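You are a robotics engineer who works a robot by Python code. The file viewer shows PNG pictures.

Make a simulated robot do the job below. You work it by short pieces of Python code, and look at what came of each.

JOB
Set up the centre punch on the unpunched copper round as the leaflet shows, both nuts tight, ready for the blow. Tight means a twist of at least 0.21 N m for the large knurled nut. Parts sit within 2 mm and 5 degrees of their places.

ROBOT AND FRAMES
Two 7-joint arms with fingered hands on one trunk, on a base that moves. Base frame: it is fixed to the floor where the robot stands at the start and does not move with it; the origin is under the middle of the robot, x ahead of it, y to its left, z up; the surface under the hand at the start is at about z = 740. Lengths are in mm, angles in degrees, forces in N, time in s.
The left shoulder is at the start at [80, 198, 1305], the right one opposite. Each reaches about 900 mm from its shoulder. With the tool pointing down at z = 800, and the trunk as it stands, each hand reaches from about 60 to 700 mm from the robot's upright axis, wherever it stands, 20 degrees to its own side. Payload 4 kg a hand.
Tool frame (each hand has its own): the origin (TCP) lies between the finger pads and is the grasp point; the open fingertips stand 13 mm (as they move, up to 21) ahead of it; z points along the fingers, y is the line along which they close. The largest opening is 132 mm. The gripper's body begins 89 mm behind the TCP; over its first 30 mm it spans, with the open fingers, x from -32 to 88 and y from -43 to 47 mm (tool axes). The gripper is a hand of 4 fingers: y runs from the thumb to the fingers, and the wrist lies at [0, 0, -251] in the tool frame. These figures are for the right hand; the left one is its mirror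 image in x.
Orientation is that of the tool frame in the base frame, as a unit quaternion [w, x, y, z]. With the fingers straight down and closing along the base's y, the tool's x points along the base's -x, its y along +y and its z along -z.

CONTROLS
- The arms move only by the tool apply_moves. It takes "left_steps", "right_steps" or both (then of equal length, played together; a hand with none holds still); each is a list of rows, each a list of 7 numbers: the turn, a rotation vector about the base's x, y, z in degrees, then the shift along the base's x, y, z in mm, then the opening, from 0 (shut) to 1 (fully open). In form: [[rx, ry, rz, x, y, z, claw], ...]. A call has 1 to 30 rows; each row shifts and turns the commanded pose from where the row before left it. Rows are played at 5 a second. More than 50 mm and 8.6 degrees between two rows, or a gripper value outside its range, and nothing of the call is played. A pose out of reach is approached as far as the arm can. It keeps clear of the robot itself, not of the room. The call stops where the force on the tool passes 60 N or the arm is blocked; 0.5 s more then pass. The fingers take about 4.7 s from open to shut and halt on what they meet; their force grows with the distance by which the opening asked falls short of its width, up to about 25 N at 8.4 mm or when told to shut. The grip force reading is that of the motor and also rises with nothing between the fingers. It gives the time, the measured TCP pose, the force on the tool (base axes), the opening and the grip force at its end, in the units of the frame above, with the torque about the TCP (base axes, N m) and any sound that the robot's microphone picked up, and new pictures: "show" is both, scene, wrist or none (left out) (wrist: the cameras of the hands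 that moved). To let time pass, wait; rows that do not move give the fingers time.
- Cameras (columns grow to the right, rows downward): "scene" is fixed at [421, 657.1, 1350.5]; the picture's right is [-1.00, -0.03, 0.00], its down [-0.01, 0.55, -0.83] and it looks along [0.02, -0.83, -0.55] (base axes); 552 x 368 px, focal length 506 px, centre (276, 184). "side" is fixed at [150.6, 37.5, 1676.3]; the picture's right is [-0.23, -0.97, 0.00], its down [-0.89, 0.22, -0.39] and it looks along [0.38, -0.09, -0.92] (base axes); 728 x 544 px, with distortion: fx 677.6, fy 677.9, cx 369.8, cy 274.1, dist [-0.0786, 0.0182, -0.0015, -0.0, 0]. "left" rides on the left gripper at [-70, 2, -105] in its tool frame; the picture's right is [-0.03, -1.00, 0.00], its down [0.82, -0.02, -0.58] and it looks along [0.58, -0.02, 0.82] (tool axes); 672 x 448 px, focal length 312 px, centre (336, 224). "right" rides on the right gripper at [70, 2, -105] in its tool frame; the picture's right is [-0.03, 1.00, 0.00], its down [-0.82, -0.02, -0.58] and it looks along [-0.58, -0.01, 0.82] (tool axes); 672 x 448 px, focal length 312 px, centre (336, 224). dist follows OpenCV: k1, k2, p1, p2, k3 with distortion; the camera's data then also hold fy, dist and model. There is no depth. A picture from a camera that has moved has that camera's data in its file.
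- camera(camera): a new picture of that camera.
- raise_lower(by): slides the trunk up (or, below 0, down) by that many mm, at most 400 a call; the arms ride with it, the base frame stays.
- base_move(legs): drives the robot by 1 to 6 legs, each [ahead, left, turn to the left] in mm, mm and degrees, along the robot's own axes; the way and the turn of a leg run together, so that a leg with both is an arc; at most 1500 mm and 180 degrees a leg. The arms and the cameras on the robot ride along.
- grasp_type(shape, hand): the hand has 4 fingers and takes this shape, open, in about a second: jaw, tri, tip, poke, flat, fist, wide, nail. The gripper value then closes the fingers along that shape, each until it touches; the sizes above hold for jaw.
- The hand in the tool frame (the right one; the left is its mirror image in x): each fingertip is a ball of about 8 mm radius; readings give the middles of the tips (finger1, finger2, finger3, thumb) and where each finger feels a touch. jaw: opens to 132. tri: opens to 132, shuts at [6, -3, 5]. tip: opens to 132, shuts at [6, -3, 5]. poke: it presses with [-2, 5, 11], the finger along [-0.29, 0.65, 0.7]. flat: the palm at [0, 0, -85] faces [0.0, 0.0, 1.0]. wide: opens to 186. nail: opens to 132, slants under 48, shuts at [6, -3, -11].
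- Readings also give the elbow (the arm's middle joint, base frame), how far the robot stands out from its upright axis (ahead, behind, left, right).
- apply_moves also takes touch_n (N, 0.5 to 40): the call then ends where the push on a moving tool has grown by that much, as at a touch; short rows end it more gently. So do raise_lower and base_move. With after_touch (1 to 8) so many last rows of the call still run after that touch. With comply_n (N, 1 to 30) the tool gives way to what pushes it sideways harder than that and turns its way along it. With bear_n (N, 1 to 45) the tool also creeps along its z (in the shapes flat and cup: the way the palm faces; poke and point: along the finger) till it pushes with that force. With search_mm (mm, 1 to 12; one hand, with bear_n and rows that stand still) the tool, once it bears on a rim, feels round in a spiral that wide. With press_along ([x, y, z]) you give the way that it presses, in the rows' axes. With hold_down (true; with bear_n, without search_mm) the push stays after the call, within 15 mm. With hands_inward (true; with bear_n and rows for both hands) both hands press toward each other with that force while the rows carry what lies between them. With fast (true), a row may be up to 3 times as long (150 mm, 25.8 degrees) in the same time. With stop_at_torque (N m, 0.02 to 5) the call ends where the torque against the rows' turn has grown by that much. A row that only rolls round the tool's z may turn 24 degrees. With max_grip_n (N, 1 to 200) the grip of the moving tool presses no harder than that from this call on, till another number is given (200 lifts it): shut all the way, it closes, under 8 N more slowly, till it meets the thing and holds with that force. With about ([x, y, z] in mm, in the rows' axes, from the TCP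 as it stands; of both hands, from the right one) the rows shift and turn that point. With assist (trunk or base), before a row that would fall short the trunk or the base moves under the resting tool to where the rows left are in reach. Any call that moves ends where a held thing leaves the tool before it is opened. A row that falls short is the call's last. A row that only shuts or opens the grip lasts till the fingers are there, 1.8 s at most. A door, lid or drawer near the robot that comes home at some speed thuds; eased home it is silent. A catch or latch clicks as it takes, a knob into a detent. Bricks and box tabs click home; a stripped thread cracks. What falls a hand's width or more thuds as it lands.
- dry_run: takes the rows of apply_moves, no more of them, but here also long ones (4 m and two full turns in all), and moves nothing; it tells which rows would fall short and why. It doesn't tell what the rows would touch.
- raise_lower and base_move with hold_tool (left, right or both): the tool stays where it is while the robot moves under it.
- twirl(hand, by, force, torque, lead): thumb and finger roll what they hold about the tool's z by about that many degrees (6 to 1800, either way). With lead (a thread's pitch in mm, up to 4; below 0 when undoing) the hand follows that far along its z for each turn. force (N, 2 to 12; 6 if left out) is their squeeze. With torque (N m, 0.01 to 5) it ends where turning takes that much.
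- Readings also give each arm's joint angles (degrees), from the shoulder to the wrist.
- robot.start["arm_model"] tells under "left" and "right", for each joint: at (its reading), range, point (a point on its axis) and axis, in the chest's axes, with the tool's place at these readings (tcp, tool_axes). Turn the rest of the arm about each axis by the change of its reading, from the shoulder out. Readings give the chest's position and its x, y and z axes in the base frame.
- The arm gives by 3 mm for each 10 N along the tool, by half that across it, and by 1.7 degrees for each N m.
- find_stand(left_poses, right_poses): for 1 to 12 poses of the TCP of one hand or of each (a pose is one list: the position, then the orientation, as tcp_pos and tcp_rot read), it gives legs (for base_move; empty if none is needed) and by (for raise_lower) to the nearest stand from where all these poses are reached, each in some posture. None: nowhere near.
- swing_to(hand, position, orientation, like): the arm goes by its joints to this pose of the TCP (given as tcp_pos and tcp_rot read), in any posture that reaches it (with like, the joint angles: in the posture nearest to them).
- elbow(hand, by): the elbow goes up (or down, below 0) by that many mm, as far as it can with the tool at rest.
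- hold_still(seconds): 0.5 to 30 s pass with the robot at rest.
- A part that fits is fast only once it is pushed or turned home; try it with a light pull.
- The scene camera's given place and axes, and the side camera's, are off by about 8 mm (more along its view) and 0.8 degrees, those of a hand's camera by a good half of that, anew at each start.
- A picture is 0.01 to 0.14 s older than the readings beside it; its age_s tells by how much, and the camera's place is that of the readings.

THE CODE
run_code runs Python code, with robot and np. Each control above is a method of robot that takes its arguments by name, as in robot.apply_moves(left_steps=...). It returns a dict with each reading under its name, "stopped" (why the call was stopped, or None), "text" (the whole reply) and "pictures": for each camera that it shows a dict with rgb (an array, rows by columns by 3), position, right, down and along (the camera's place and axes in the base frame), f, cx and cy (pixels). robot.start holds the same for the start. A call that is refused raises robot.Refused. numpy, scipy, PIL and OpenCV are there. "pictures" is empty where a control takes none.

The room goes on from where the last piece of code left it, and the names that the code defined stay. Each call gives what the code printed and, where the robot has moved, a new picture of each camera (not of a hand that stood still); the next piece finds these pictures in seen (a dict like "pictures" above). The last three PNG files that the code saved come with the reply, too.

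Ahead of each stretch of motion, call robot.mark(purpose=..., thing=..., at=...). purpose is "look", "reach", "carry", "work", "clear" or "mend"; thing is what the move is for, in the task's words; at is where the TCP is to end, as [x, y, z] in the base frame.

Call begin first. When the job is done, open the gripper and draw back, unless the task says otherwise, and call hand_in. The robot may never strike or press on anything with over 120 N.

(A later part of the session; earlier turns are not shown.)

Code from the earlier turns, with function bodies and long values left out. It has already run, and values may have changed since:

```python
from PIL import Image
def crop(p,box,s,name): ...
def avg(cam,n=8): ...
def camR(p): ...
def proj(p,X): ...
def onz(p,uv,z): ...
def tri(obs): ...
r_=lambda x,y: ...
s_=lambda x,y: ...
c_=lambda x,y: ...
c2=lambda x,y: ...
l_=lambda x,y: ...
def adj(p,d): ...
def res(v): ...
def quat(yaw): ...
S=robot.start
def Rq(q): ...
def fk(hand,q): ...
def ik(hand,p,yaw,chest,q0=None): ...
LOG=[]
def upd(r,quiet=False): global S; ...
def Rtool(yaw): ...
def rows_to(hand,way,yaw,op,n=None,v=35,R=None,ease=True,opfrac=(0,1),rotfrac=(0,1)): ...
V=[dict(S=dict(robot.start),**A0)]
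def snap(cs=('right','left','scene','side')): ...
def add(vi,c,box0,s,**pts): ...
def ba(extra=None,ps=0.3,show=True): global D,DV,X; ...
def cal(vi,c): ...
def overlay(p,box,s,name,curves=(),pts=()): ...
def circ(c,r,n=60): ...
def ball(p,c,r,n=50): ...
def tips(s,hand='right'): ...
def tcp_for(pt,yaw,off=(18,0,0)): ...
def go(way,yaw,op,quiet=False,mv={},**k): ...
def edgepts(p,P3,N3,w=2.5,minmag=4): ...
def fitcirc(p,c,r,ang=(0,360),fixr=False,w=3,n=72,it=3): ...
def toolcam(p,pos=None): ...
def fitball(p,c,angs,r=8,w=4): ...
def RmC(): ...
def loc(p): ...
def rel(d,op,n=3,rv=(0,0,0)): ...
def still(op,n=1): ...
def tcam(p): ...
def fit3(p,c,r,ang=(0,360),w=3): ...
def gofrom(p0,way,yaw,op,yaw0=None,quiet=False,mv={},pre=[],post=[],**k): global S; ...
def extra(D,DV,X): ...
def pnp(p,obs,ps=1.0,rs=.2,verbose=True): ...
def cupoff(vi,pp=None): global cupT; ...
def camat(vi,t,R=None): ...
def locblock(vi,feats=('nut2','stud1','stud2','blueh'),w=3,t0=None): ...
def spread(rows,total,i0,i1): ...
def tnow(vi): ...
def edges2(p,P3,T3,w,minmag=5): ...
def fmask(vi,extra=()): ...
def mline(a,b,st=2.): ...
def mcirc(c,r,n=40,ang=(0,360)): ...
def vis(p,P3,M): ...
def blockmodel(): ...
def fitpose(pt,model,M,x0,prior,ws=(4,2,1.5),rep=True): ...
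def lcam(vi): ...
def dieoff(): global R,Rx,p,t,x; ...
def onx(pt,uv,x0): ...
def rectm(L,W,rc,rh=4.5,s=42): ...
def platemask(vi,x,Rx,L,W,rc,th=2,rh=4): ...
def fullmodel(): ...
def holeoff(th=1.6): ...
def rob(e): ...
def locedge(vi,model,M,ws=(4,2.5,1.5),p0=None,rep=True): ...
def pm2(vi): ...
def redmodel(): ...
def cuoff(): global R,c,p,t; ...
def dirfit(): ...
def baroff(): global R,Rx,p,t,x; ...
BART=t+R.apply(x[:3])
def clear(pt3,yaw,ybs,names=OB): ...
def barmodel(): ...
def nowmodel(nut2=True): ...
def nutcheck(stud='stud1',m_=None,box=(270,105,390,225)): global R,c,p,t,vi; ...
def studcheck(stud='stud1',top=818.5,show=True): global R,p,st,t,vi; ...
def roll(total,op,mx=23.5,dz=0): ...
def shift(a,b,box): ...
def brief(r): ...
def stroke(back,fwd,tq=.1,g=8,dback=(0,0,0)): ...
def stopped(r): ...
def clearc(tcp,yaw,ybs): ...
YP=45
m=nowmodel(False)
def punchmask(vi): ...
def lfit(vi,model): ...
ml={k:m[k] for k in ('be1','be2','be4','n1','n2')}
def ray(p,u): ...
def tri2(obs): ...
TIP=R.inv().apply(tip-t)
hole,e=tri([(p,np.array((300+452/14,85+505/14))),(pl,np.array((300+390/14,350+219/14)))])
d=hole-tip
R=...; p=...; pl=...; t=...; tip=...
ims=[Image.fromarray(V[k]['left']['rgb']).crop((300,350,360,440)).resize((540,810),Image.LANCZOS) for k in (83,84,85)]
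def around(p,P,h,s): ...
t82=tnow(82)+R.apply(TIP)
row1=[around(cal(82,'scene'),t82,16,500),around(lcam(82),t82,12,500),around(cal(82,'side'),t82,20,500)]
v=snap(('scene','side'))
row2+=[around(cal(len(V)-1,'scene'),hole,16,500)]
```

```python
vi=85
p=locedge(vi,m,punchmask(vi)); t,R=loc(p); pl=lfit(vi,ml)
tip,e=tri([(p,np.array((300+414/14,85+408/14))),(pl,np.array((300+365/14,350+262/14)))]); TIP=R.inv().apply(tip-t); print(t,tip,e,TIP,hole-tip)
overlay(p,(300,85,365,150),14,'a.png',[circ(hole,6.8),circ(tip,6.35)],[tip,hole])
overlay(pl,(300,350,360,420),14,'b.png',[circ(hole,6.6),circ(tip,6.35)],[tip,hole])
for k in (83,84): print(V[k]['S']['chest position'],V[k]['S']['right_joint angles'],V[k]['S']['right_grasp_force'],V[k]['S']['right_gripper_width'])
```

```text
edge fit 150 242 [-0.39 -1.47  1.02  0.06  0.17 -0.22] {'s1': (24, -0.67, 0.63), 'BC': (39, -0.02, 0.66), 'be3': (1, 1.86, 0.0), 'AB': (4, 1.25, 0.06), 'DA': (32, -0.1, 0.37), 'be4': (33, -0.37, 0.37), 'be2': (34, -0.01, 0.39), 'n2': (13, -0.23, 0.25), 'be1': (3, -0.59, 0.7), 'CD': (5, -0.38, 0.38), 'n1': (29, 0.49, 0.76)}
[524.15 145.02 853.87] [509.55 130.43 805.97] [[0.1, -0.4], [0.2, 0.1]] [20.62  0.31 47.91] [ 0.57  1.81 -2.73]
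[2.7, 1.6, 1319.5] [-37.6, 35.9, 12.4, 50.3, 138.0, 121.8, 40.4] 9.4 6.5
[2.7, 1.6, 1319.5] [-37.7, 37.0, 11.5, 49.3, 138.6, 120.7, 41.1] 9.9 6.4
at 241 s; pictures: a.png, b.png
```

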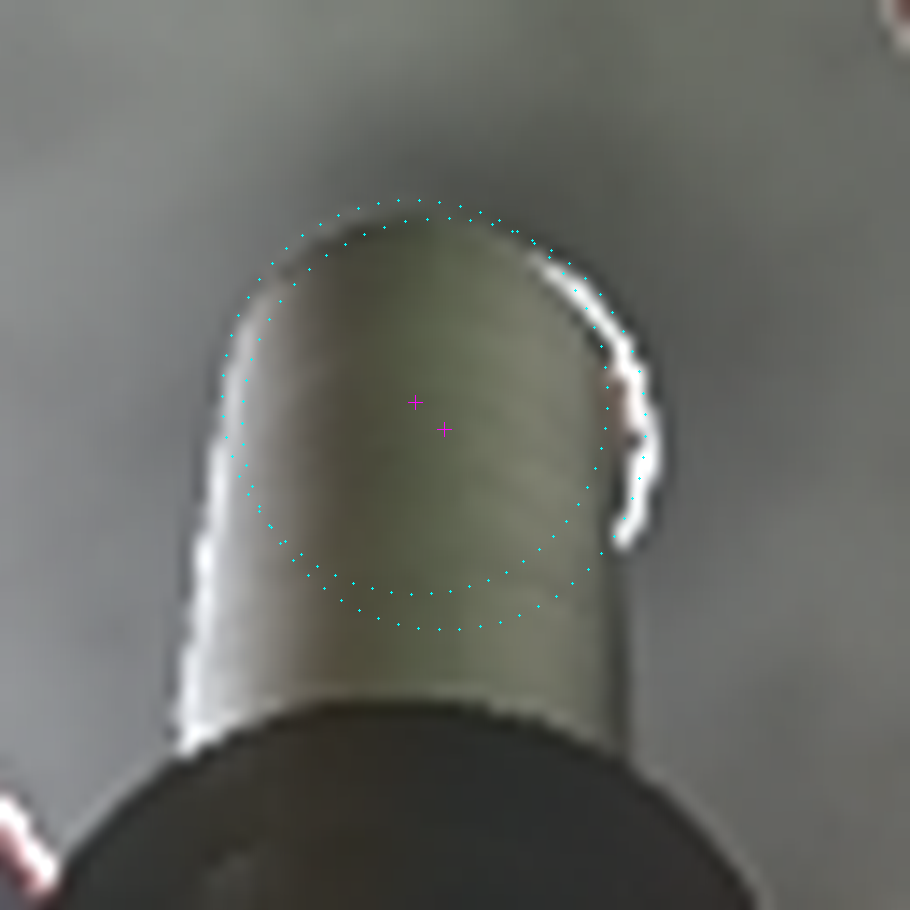

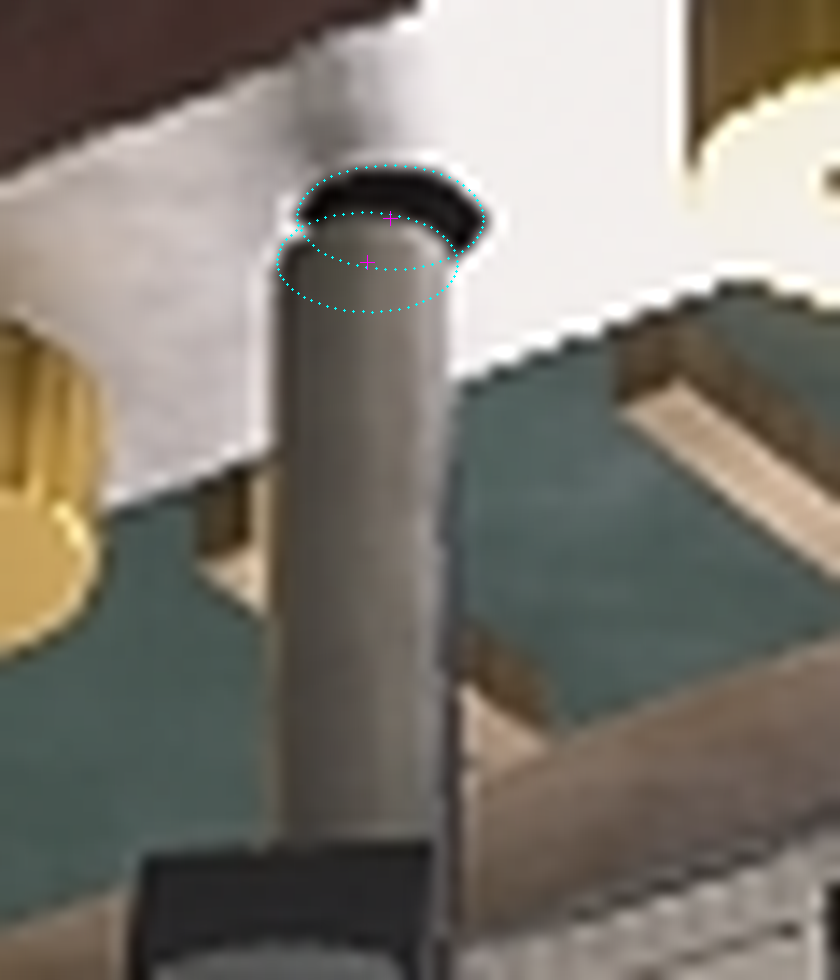

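```python
def pcheck():
    global vi,p,t,R,pl,tip
    v=snap(('right','left')); vi=len(V)-1
    p=locedge(vi,m,punchmask(vi)); t,R=loc(p); tip=t+R.apply(TIP); print('t',t,'tip',tip,'hole',hole,'pinch',t+R.apply([18.4,.5,-11])); pl=lfit(vi,ml)
    overlay(p,(300,85,365,150),14,'a.png',[circ(hole,6.8),circ(tip,6.35)],[tip,hole])
    overlay(pl,(300,350,360,420),14,'b.png',[circ(hole,6.6),circ(tip,6.35)],[tip,hole])
r=upd(robot.apply_moves(right_steps=rel([.3,1.5,-.8],0,3),touch_n=2),1); brief(r); pcheck()
```

```text
241.9 None pos [525.5, 146.5, 855.3] F [-0.7, -0.7, -0.9] T [0.0, 0.0, 0.0] g 10.4 j7 41.5 touch [[18.3, 10.0, -10.9], None, None, [19.5, -8.9, -10.7]] []
view 87
edge fit 142 233 [-0.41  0.68 -0.37  0.08  0.22 -0.25] {'s1': (27, -0.08, 0.67), 'BC': (38, -0.33, 0.55), 'DA': (32, -0.05, 0.5), 'be4': (33, -0.29, 0.39), 'be2': (34, -0.04, 0.49), 'n2': (12, -0.05, 0.41), 'be1': (3, -0.79, 0.13), 'CD': (1, -1.07, 0.0), 'n1': (30, 0.39, 0.93)}
t [524.22 146.56 853.57] tip [509.69 132.01 805.63] hole [510.12 132.24 803.24] pinch [510.96 133.78 864.54]
at 242 s; pictures: scene, side, a.png, b.png
```

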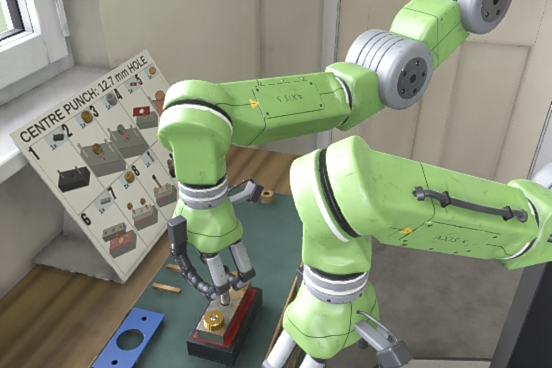

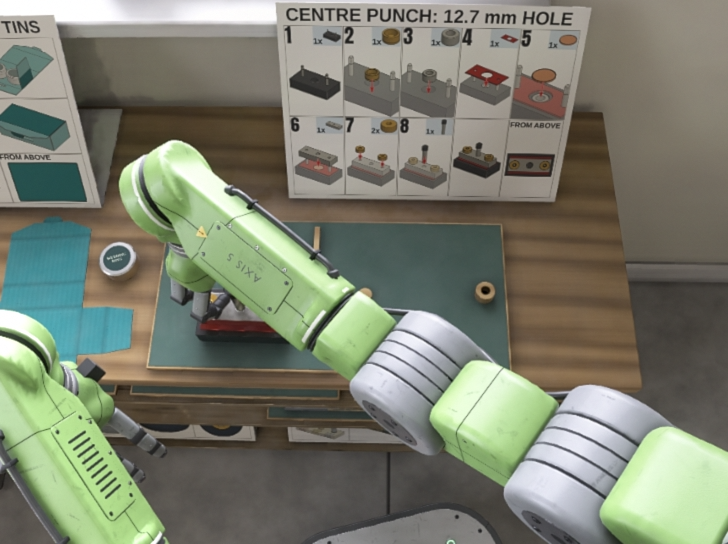

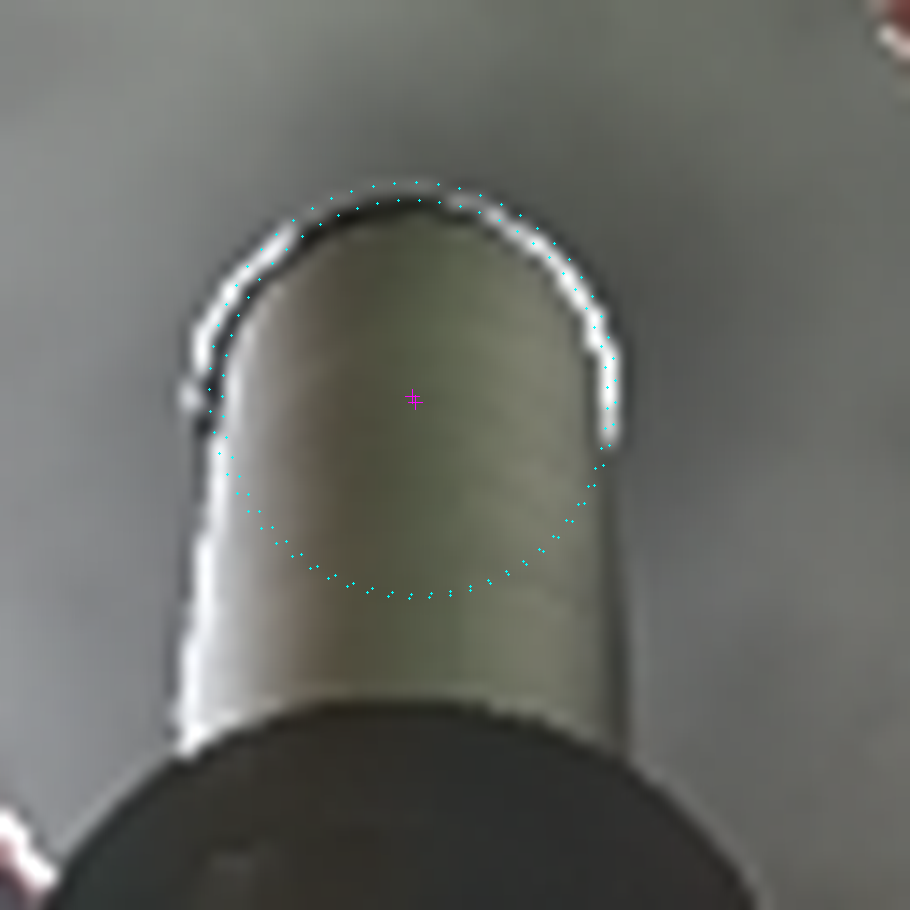

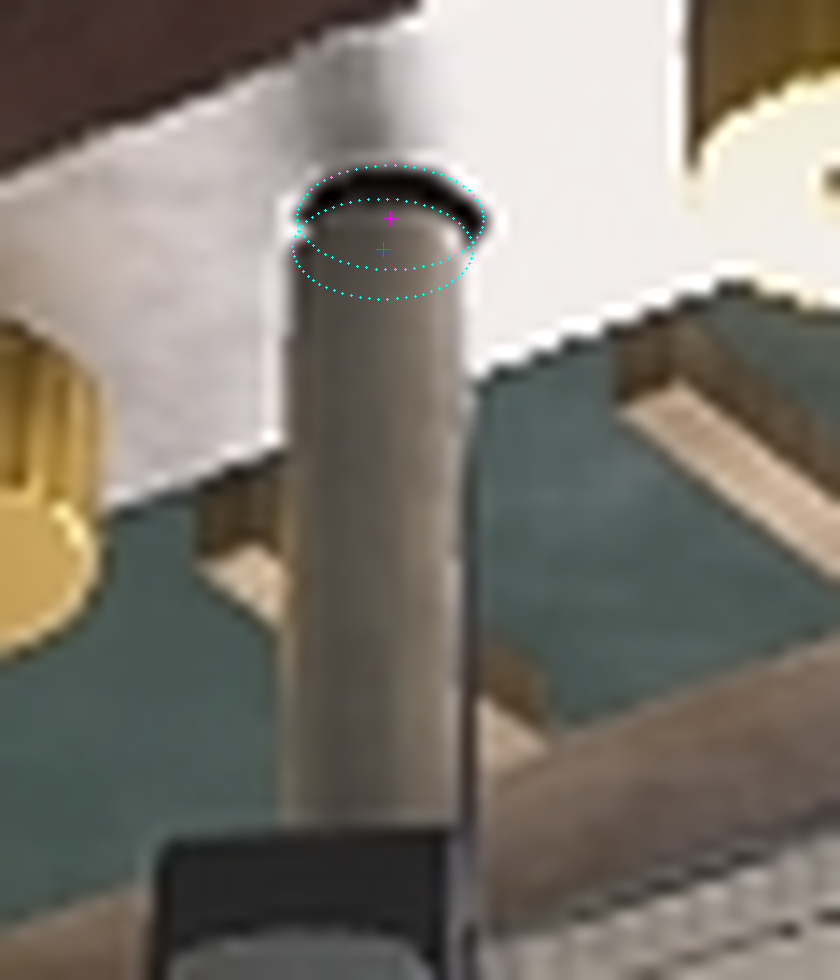

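```python
rows=[[0,0,0,.4,0,-.6,0]]+[[0,0,0,0,0,-.8,0]]*6+[[0,0,0,-.3,-.38,-1.6,0]]*4+[[0,0,0,0,0,-2.1,0]]*4+[[0,0,0,0,0,-.8,0]]*6
r=upd(robot.apply_moves(right_steps=rows,touch_n=2)); pcheck()
```

```text
clock: 246.5
right_tcp_pos: [524.6, 144.2, 831.7]
right_tcp_rot: [0.001, -0.385, 0.923, -0.001]
right_ft_force: [0.9, 0.3, -0.2]
right_torque: [-0.03, -0.02, 0.03]
right_gripper_width: 6.6
right_grasp_force: 9.8
right_shape: nail
right_fingertips: [[18.0, 15.5, -11.2], [-17.8, 6.6, -11.6], [-18.0, -5.3, -12.5], [18.2, -14.4, -11.0]]
right_touch: [[18.9, 9.9, -10.0], -, -, [17.9, -8.2, -10.9]]
right_joint angles: [-37.7, 38.4, 8.3, 47.3, 141.8, 114.9, 44.4]
right joints allow a turn about the tool's z of: [120.0, -220.0]
stopped in row 20 (right hand): the force on the tool changed by as much as was asked; the commanded pose now lies on the row's line, as far along as the tool got
view 88
edge fit 172 290 [-1.49 -0.81  0.17  0.1   0.22 -0.4 ] {'s1': (28, -0.49, 0.55), 'BC': (34, -0.18, 0.67), 'be3': (1, 1.63, 0.0), 'AB': (6, 1.06, 0.06), 'DA': (39, 0.07, 0.27), 'be4': (33, 0.06, 0.48), 'be2': (29, 0.16, 0.34), 'n2': (16, -0.12, 0.4), 'be1': (1, -1.26, 0.0), 'CD': (5, -0.28, 0.5), 's2': (25, -0.32, 0.42), 'n1': (29, 0.26, 0.8)}
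t [523.63 145.51 830.96] tip [509.04 130.92 783.06] hole [510.12 132.24 803.24] pinch [510.43 132.69 841.97]
at 246 s; pictures: scene, right, side, a.png, b.png
```

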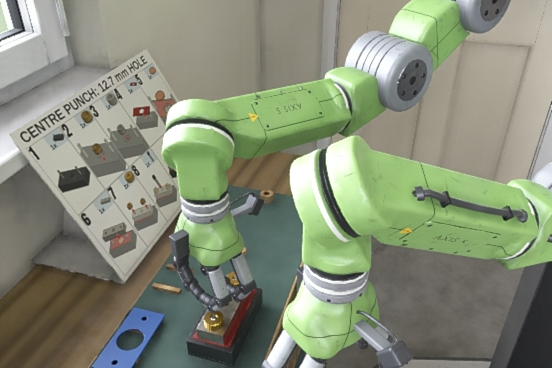

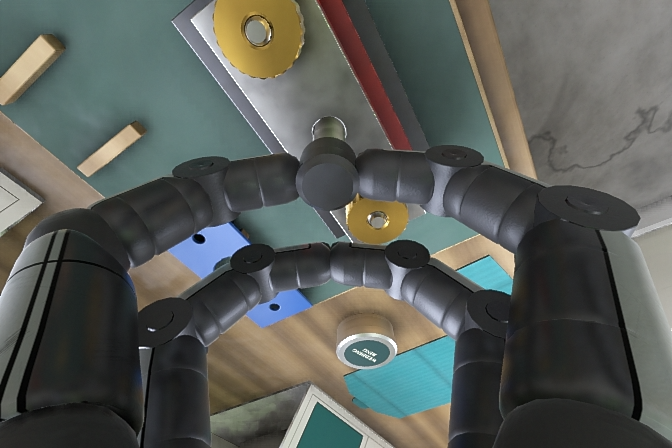

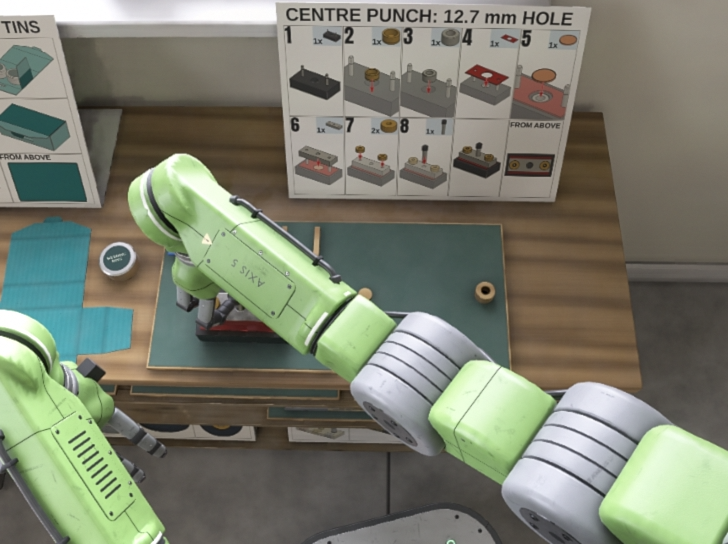

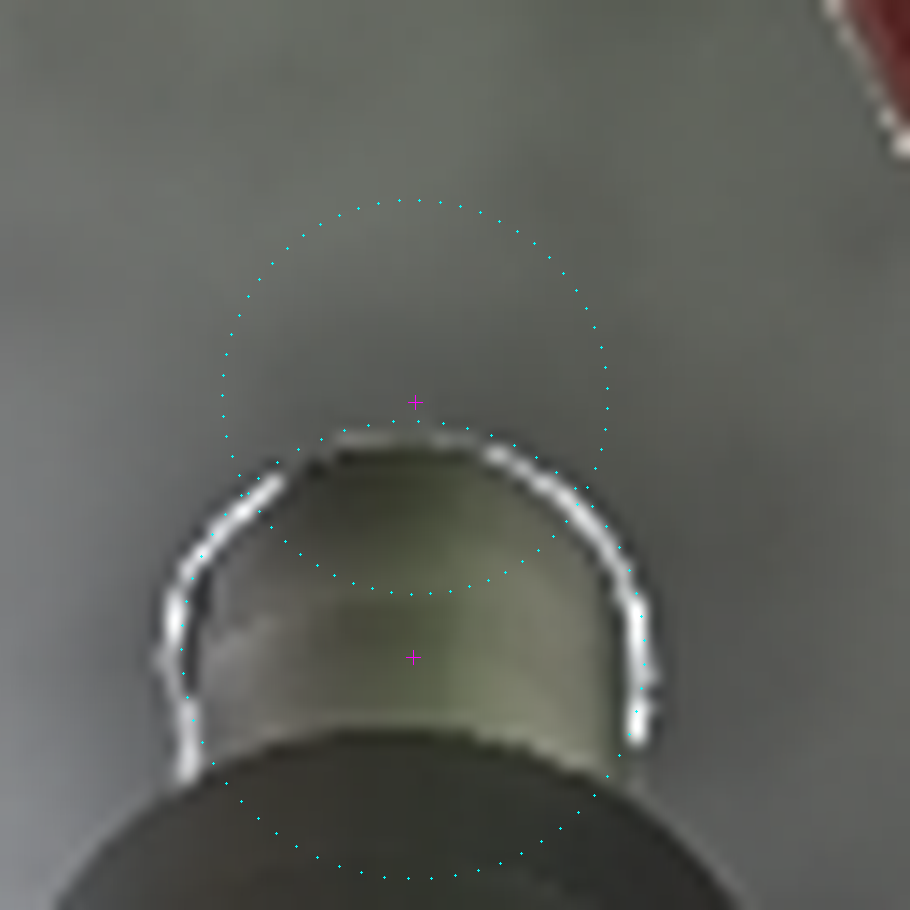

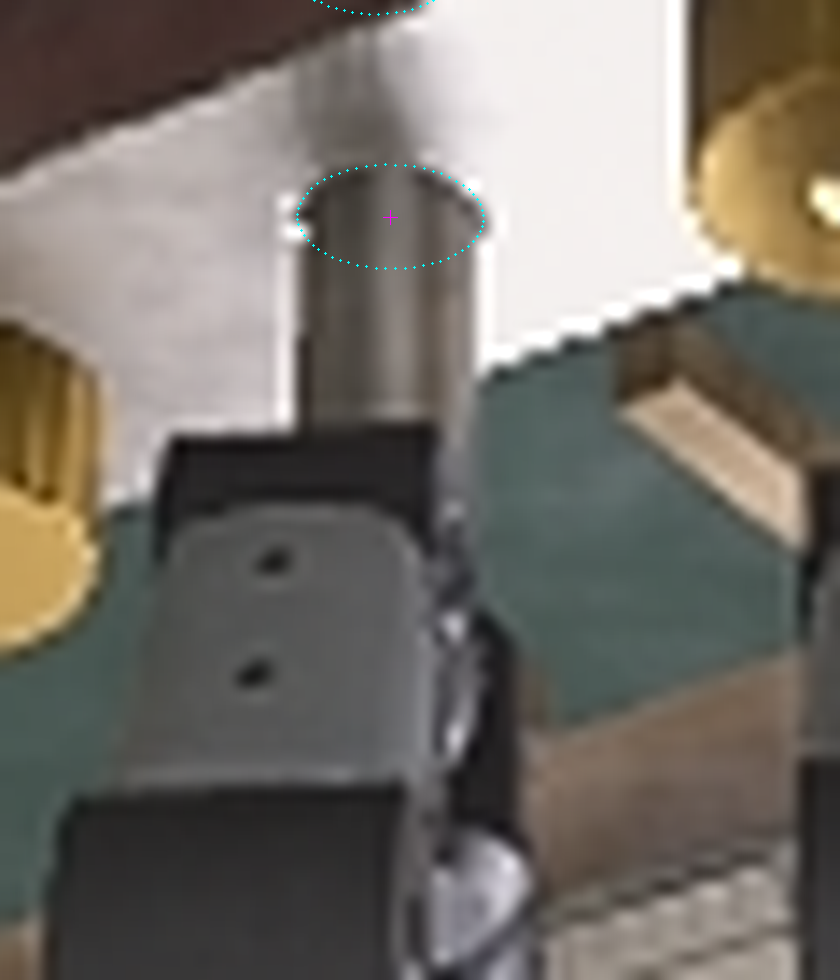

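```python
robot.mark(purpose='clear',thing='centre punch',at=[430.,-10.,895.])
brief(upd(robot.apply_moves(right_steps=still(36,1)),1))
S['right_tcp_pos']=list(t)
rows=rows_to('right',[[t[0],t[1],895],[430,-10,895]],YP,132,n=18)
for r_ in rows[:3]: r_[6]=46/132
dr=robot.dry_run(right_steps=rows)['text']; print(dr)
r=upd(robot.apply_moves(right_steps=rows)); v=snap(); vi=len(V)-1
crop(v['left'],(245,270,415,448),6,'a.png')
u=proj(cal(vi,'right'),BART)[0]; box=tuple(int(x) for x in (u[0]-85,u[1]-85,u[0]+85,u[1]+70)); crop(v['right'],box,6,'b.png')
crop(v['side'],(140,200,520,380),3.5,'c.png')
```

```text
248.0 None pos [524.6, 144.3, 831.7] F [0.3, -0.1, 0.2] T [-0.01, 0.01, -0.01] g 0.1 j7 44.4 touch None []
every row is in reach
right fingertips at the last pose, as now bent (base frame): [[399.0, -4.0, 907.0], [425.0, 21.0, 907.0], [462.0, -16.0, 907.0], [437.0, -42.0, 905.0]]
clock: 252.0
right_tcp_pos: [429.6, -9.8, 896.2]
right_tcp_rot: [0.002, -0.385, 0.923, -0.001]
right_ft_force: [0.9, 0.1, 0.2]
right_torque: [-0.04, 0.04, 0.04]
right_gripper_width: 131.7
right_grasp_force: 0.0
right_shape: nail
right_fingertips: [[17.9, 73.7, 5.4], [-17.9, 73.8, 5.7], [-18.3, -73.8, 5.2], [19.1, -73.8, 6.2]]
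right_joint angles: [-28.0, -10.7, 50.2, 75.6, 115.2, 153.5, 8.1]
right joints allow a turn about the tool's z of: [170.0, -200.0]
view 89
at 252 s; pictures: scene, right, side, a.png, b.png, c.png
```

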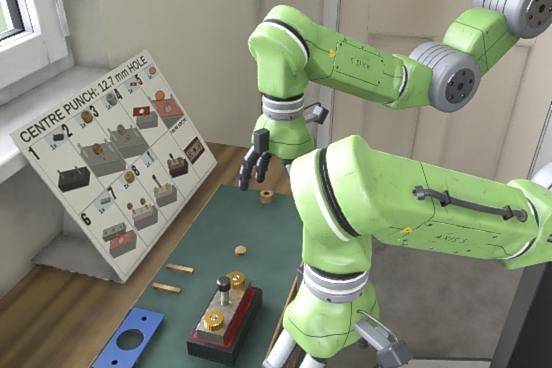

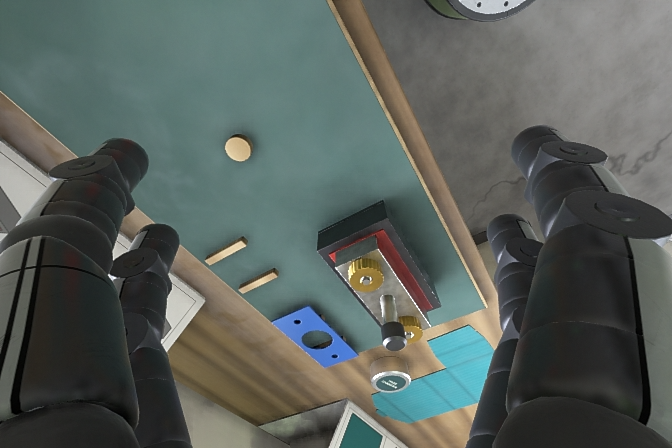

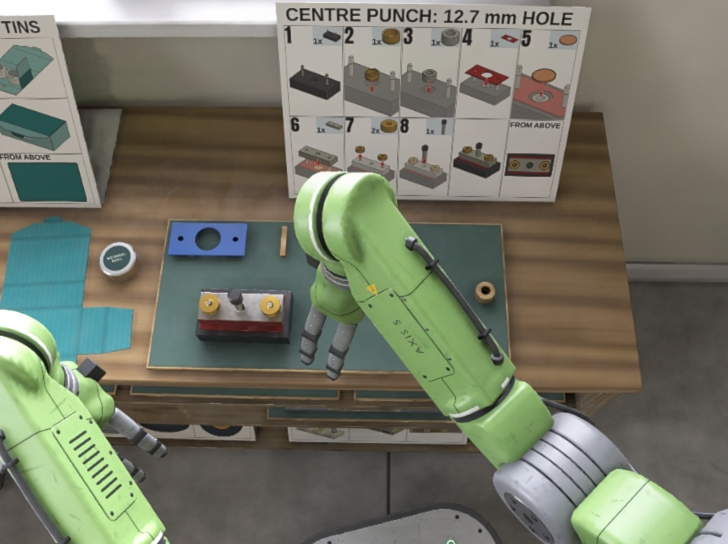

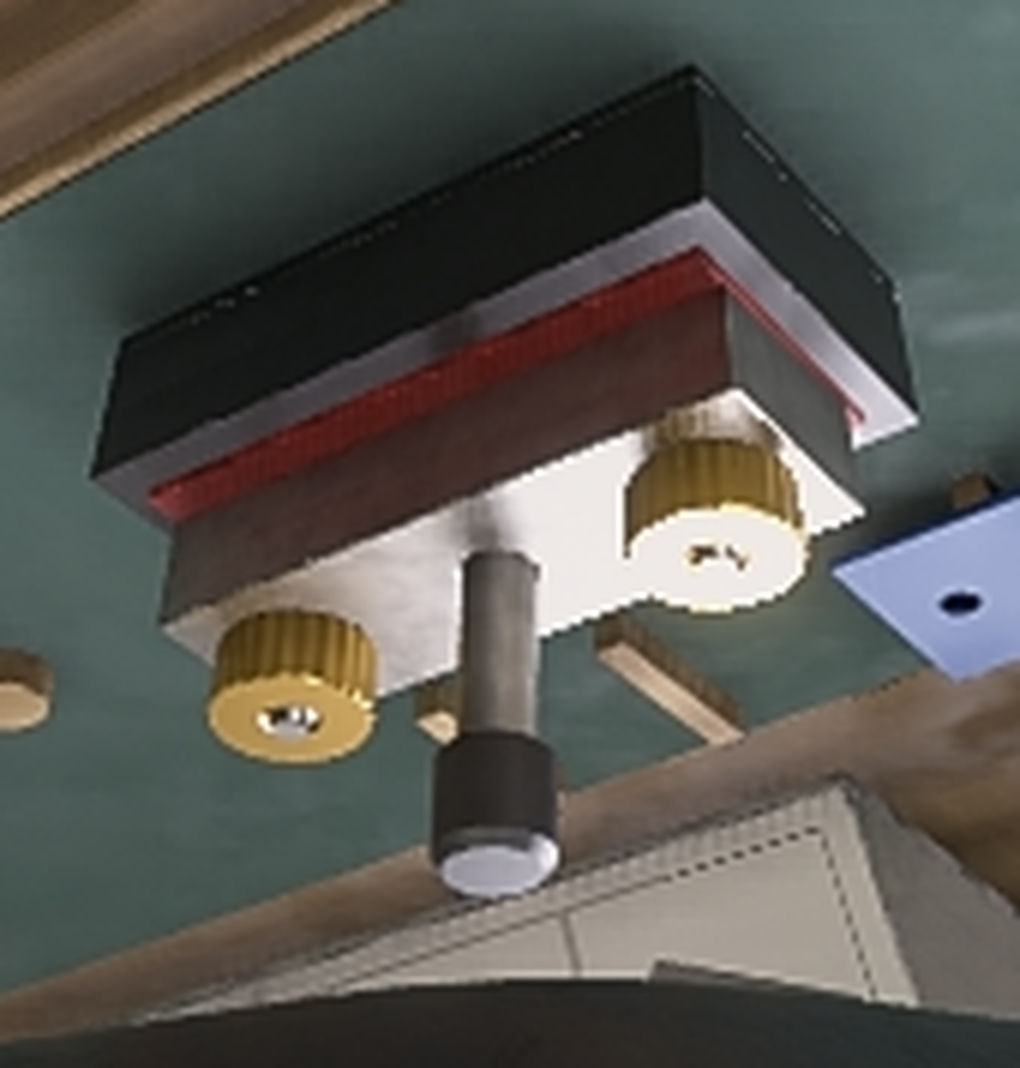

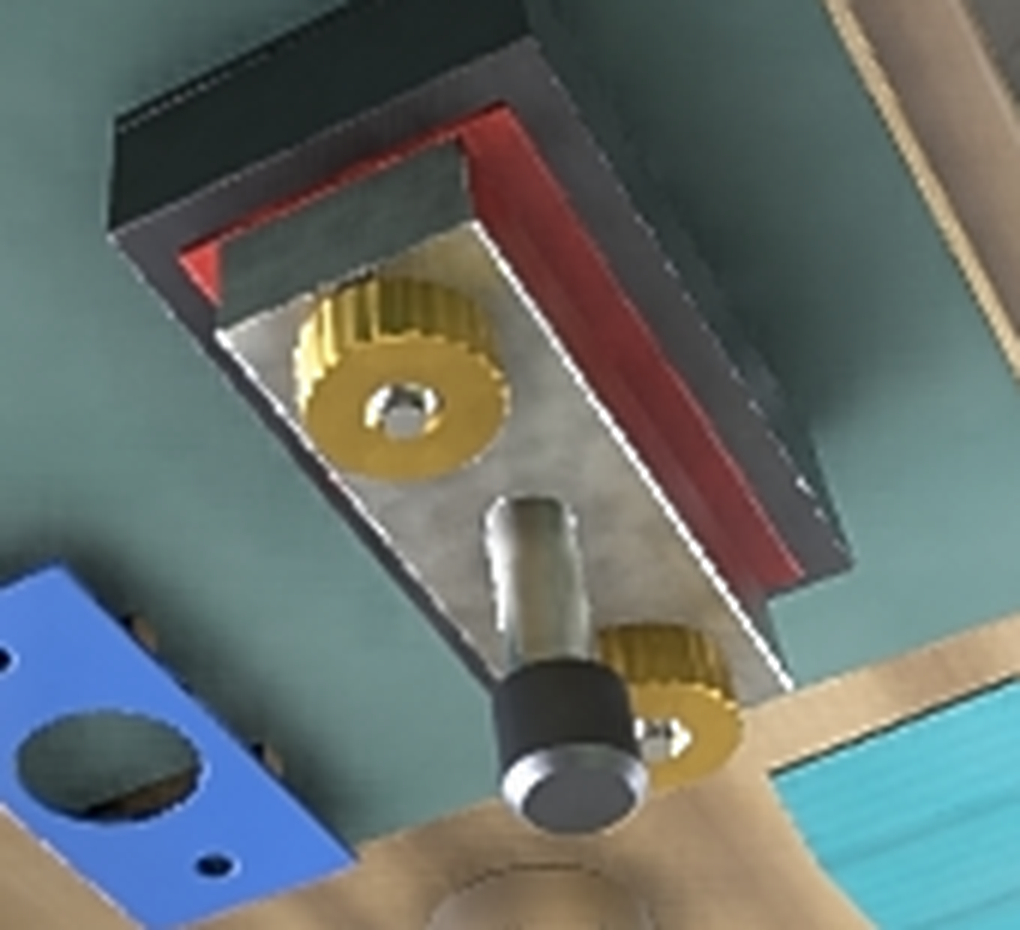

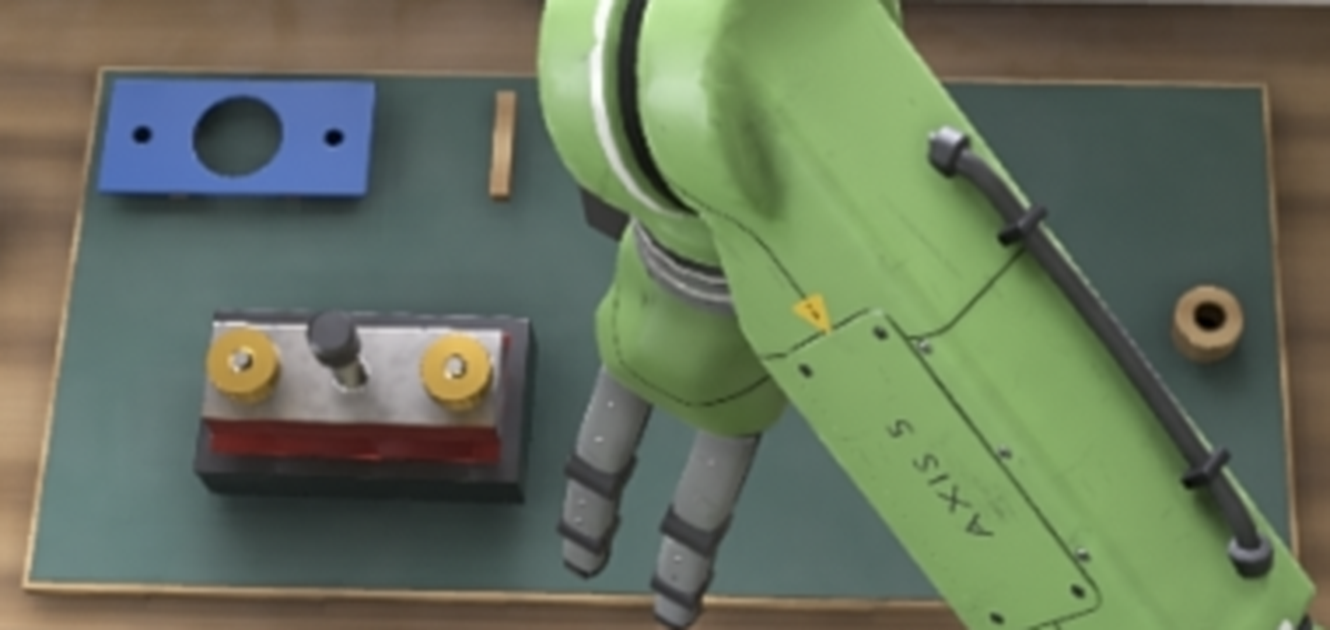

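```python
p=locedge(vi,m,fmask(vi)); pl=lfit(vi,ml)
top,e=tri([(p,np.array((box[0]+578/6,box[1]+805/6))),(pl,np.array((245+495/6,270+870/6)))]); print('punch top',top,e,'hole',hole,'tilt',np.degrees(np.linalg.norm((top-hole)[:2])/(top[2]-hole[2])))
lines=set()
for L in LOG:
    for l in L.get('text','').split('\n'):
        if any(w in l.lower() for w in ('sound','heard','crack','thud','click','micro')): lines.add((L['clock'],l))
print(sorted(lines))
ims=[Image.fromarray(q['rgb']).crop((0,190,560,400)).resize((1120,420),Image.LANCZOS) for q in (robot.start['pictures']['side'],V[vi]['side'])]
Image.fromarray(np.vstack([np.array(i) for i in ims])).save('a.png')
```

```text
edge fit 288 500 [-1.79  0.23  1.54  0.08 -0.03 -0.23] {'s1': (25, -0.13, 0.58), 'BC': (61, -0.01, 0.48), 'be3': (15, 1.17, 0.21), 'AB': (33, 0.31, 0.24), 'DA': (39, -0.46, 0.56), 'be4': (47, -0.52, 0.26), 'be2': (56, -0.03, 0.34), 'n2': (36, 0.17, 0.51), 'be1': (10, -1.04, 0.89), 'CD': (23, 0.33, 0.88), 's2': (23, -0.25, 0.71), 'n1': (47, -0.28, 0.71)}
punch top [510.43 132.65 849.67] [[0.2, -0.6], [0.3, 0.5]] hole [510.12 132.24 803.24] tilt 0.6349910589757309
[]
at 252 s; pictures: a.png
```

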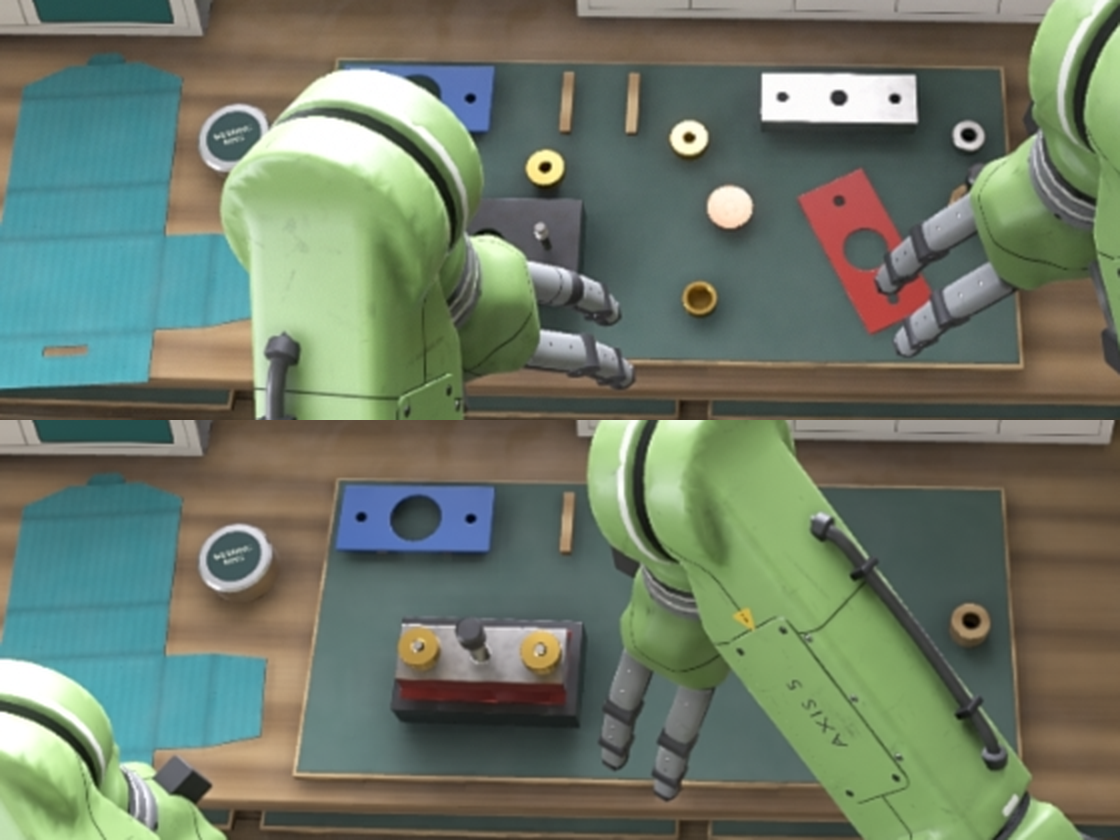

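Request:
hand_in()

```text
Handed in.
```

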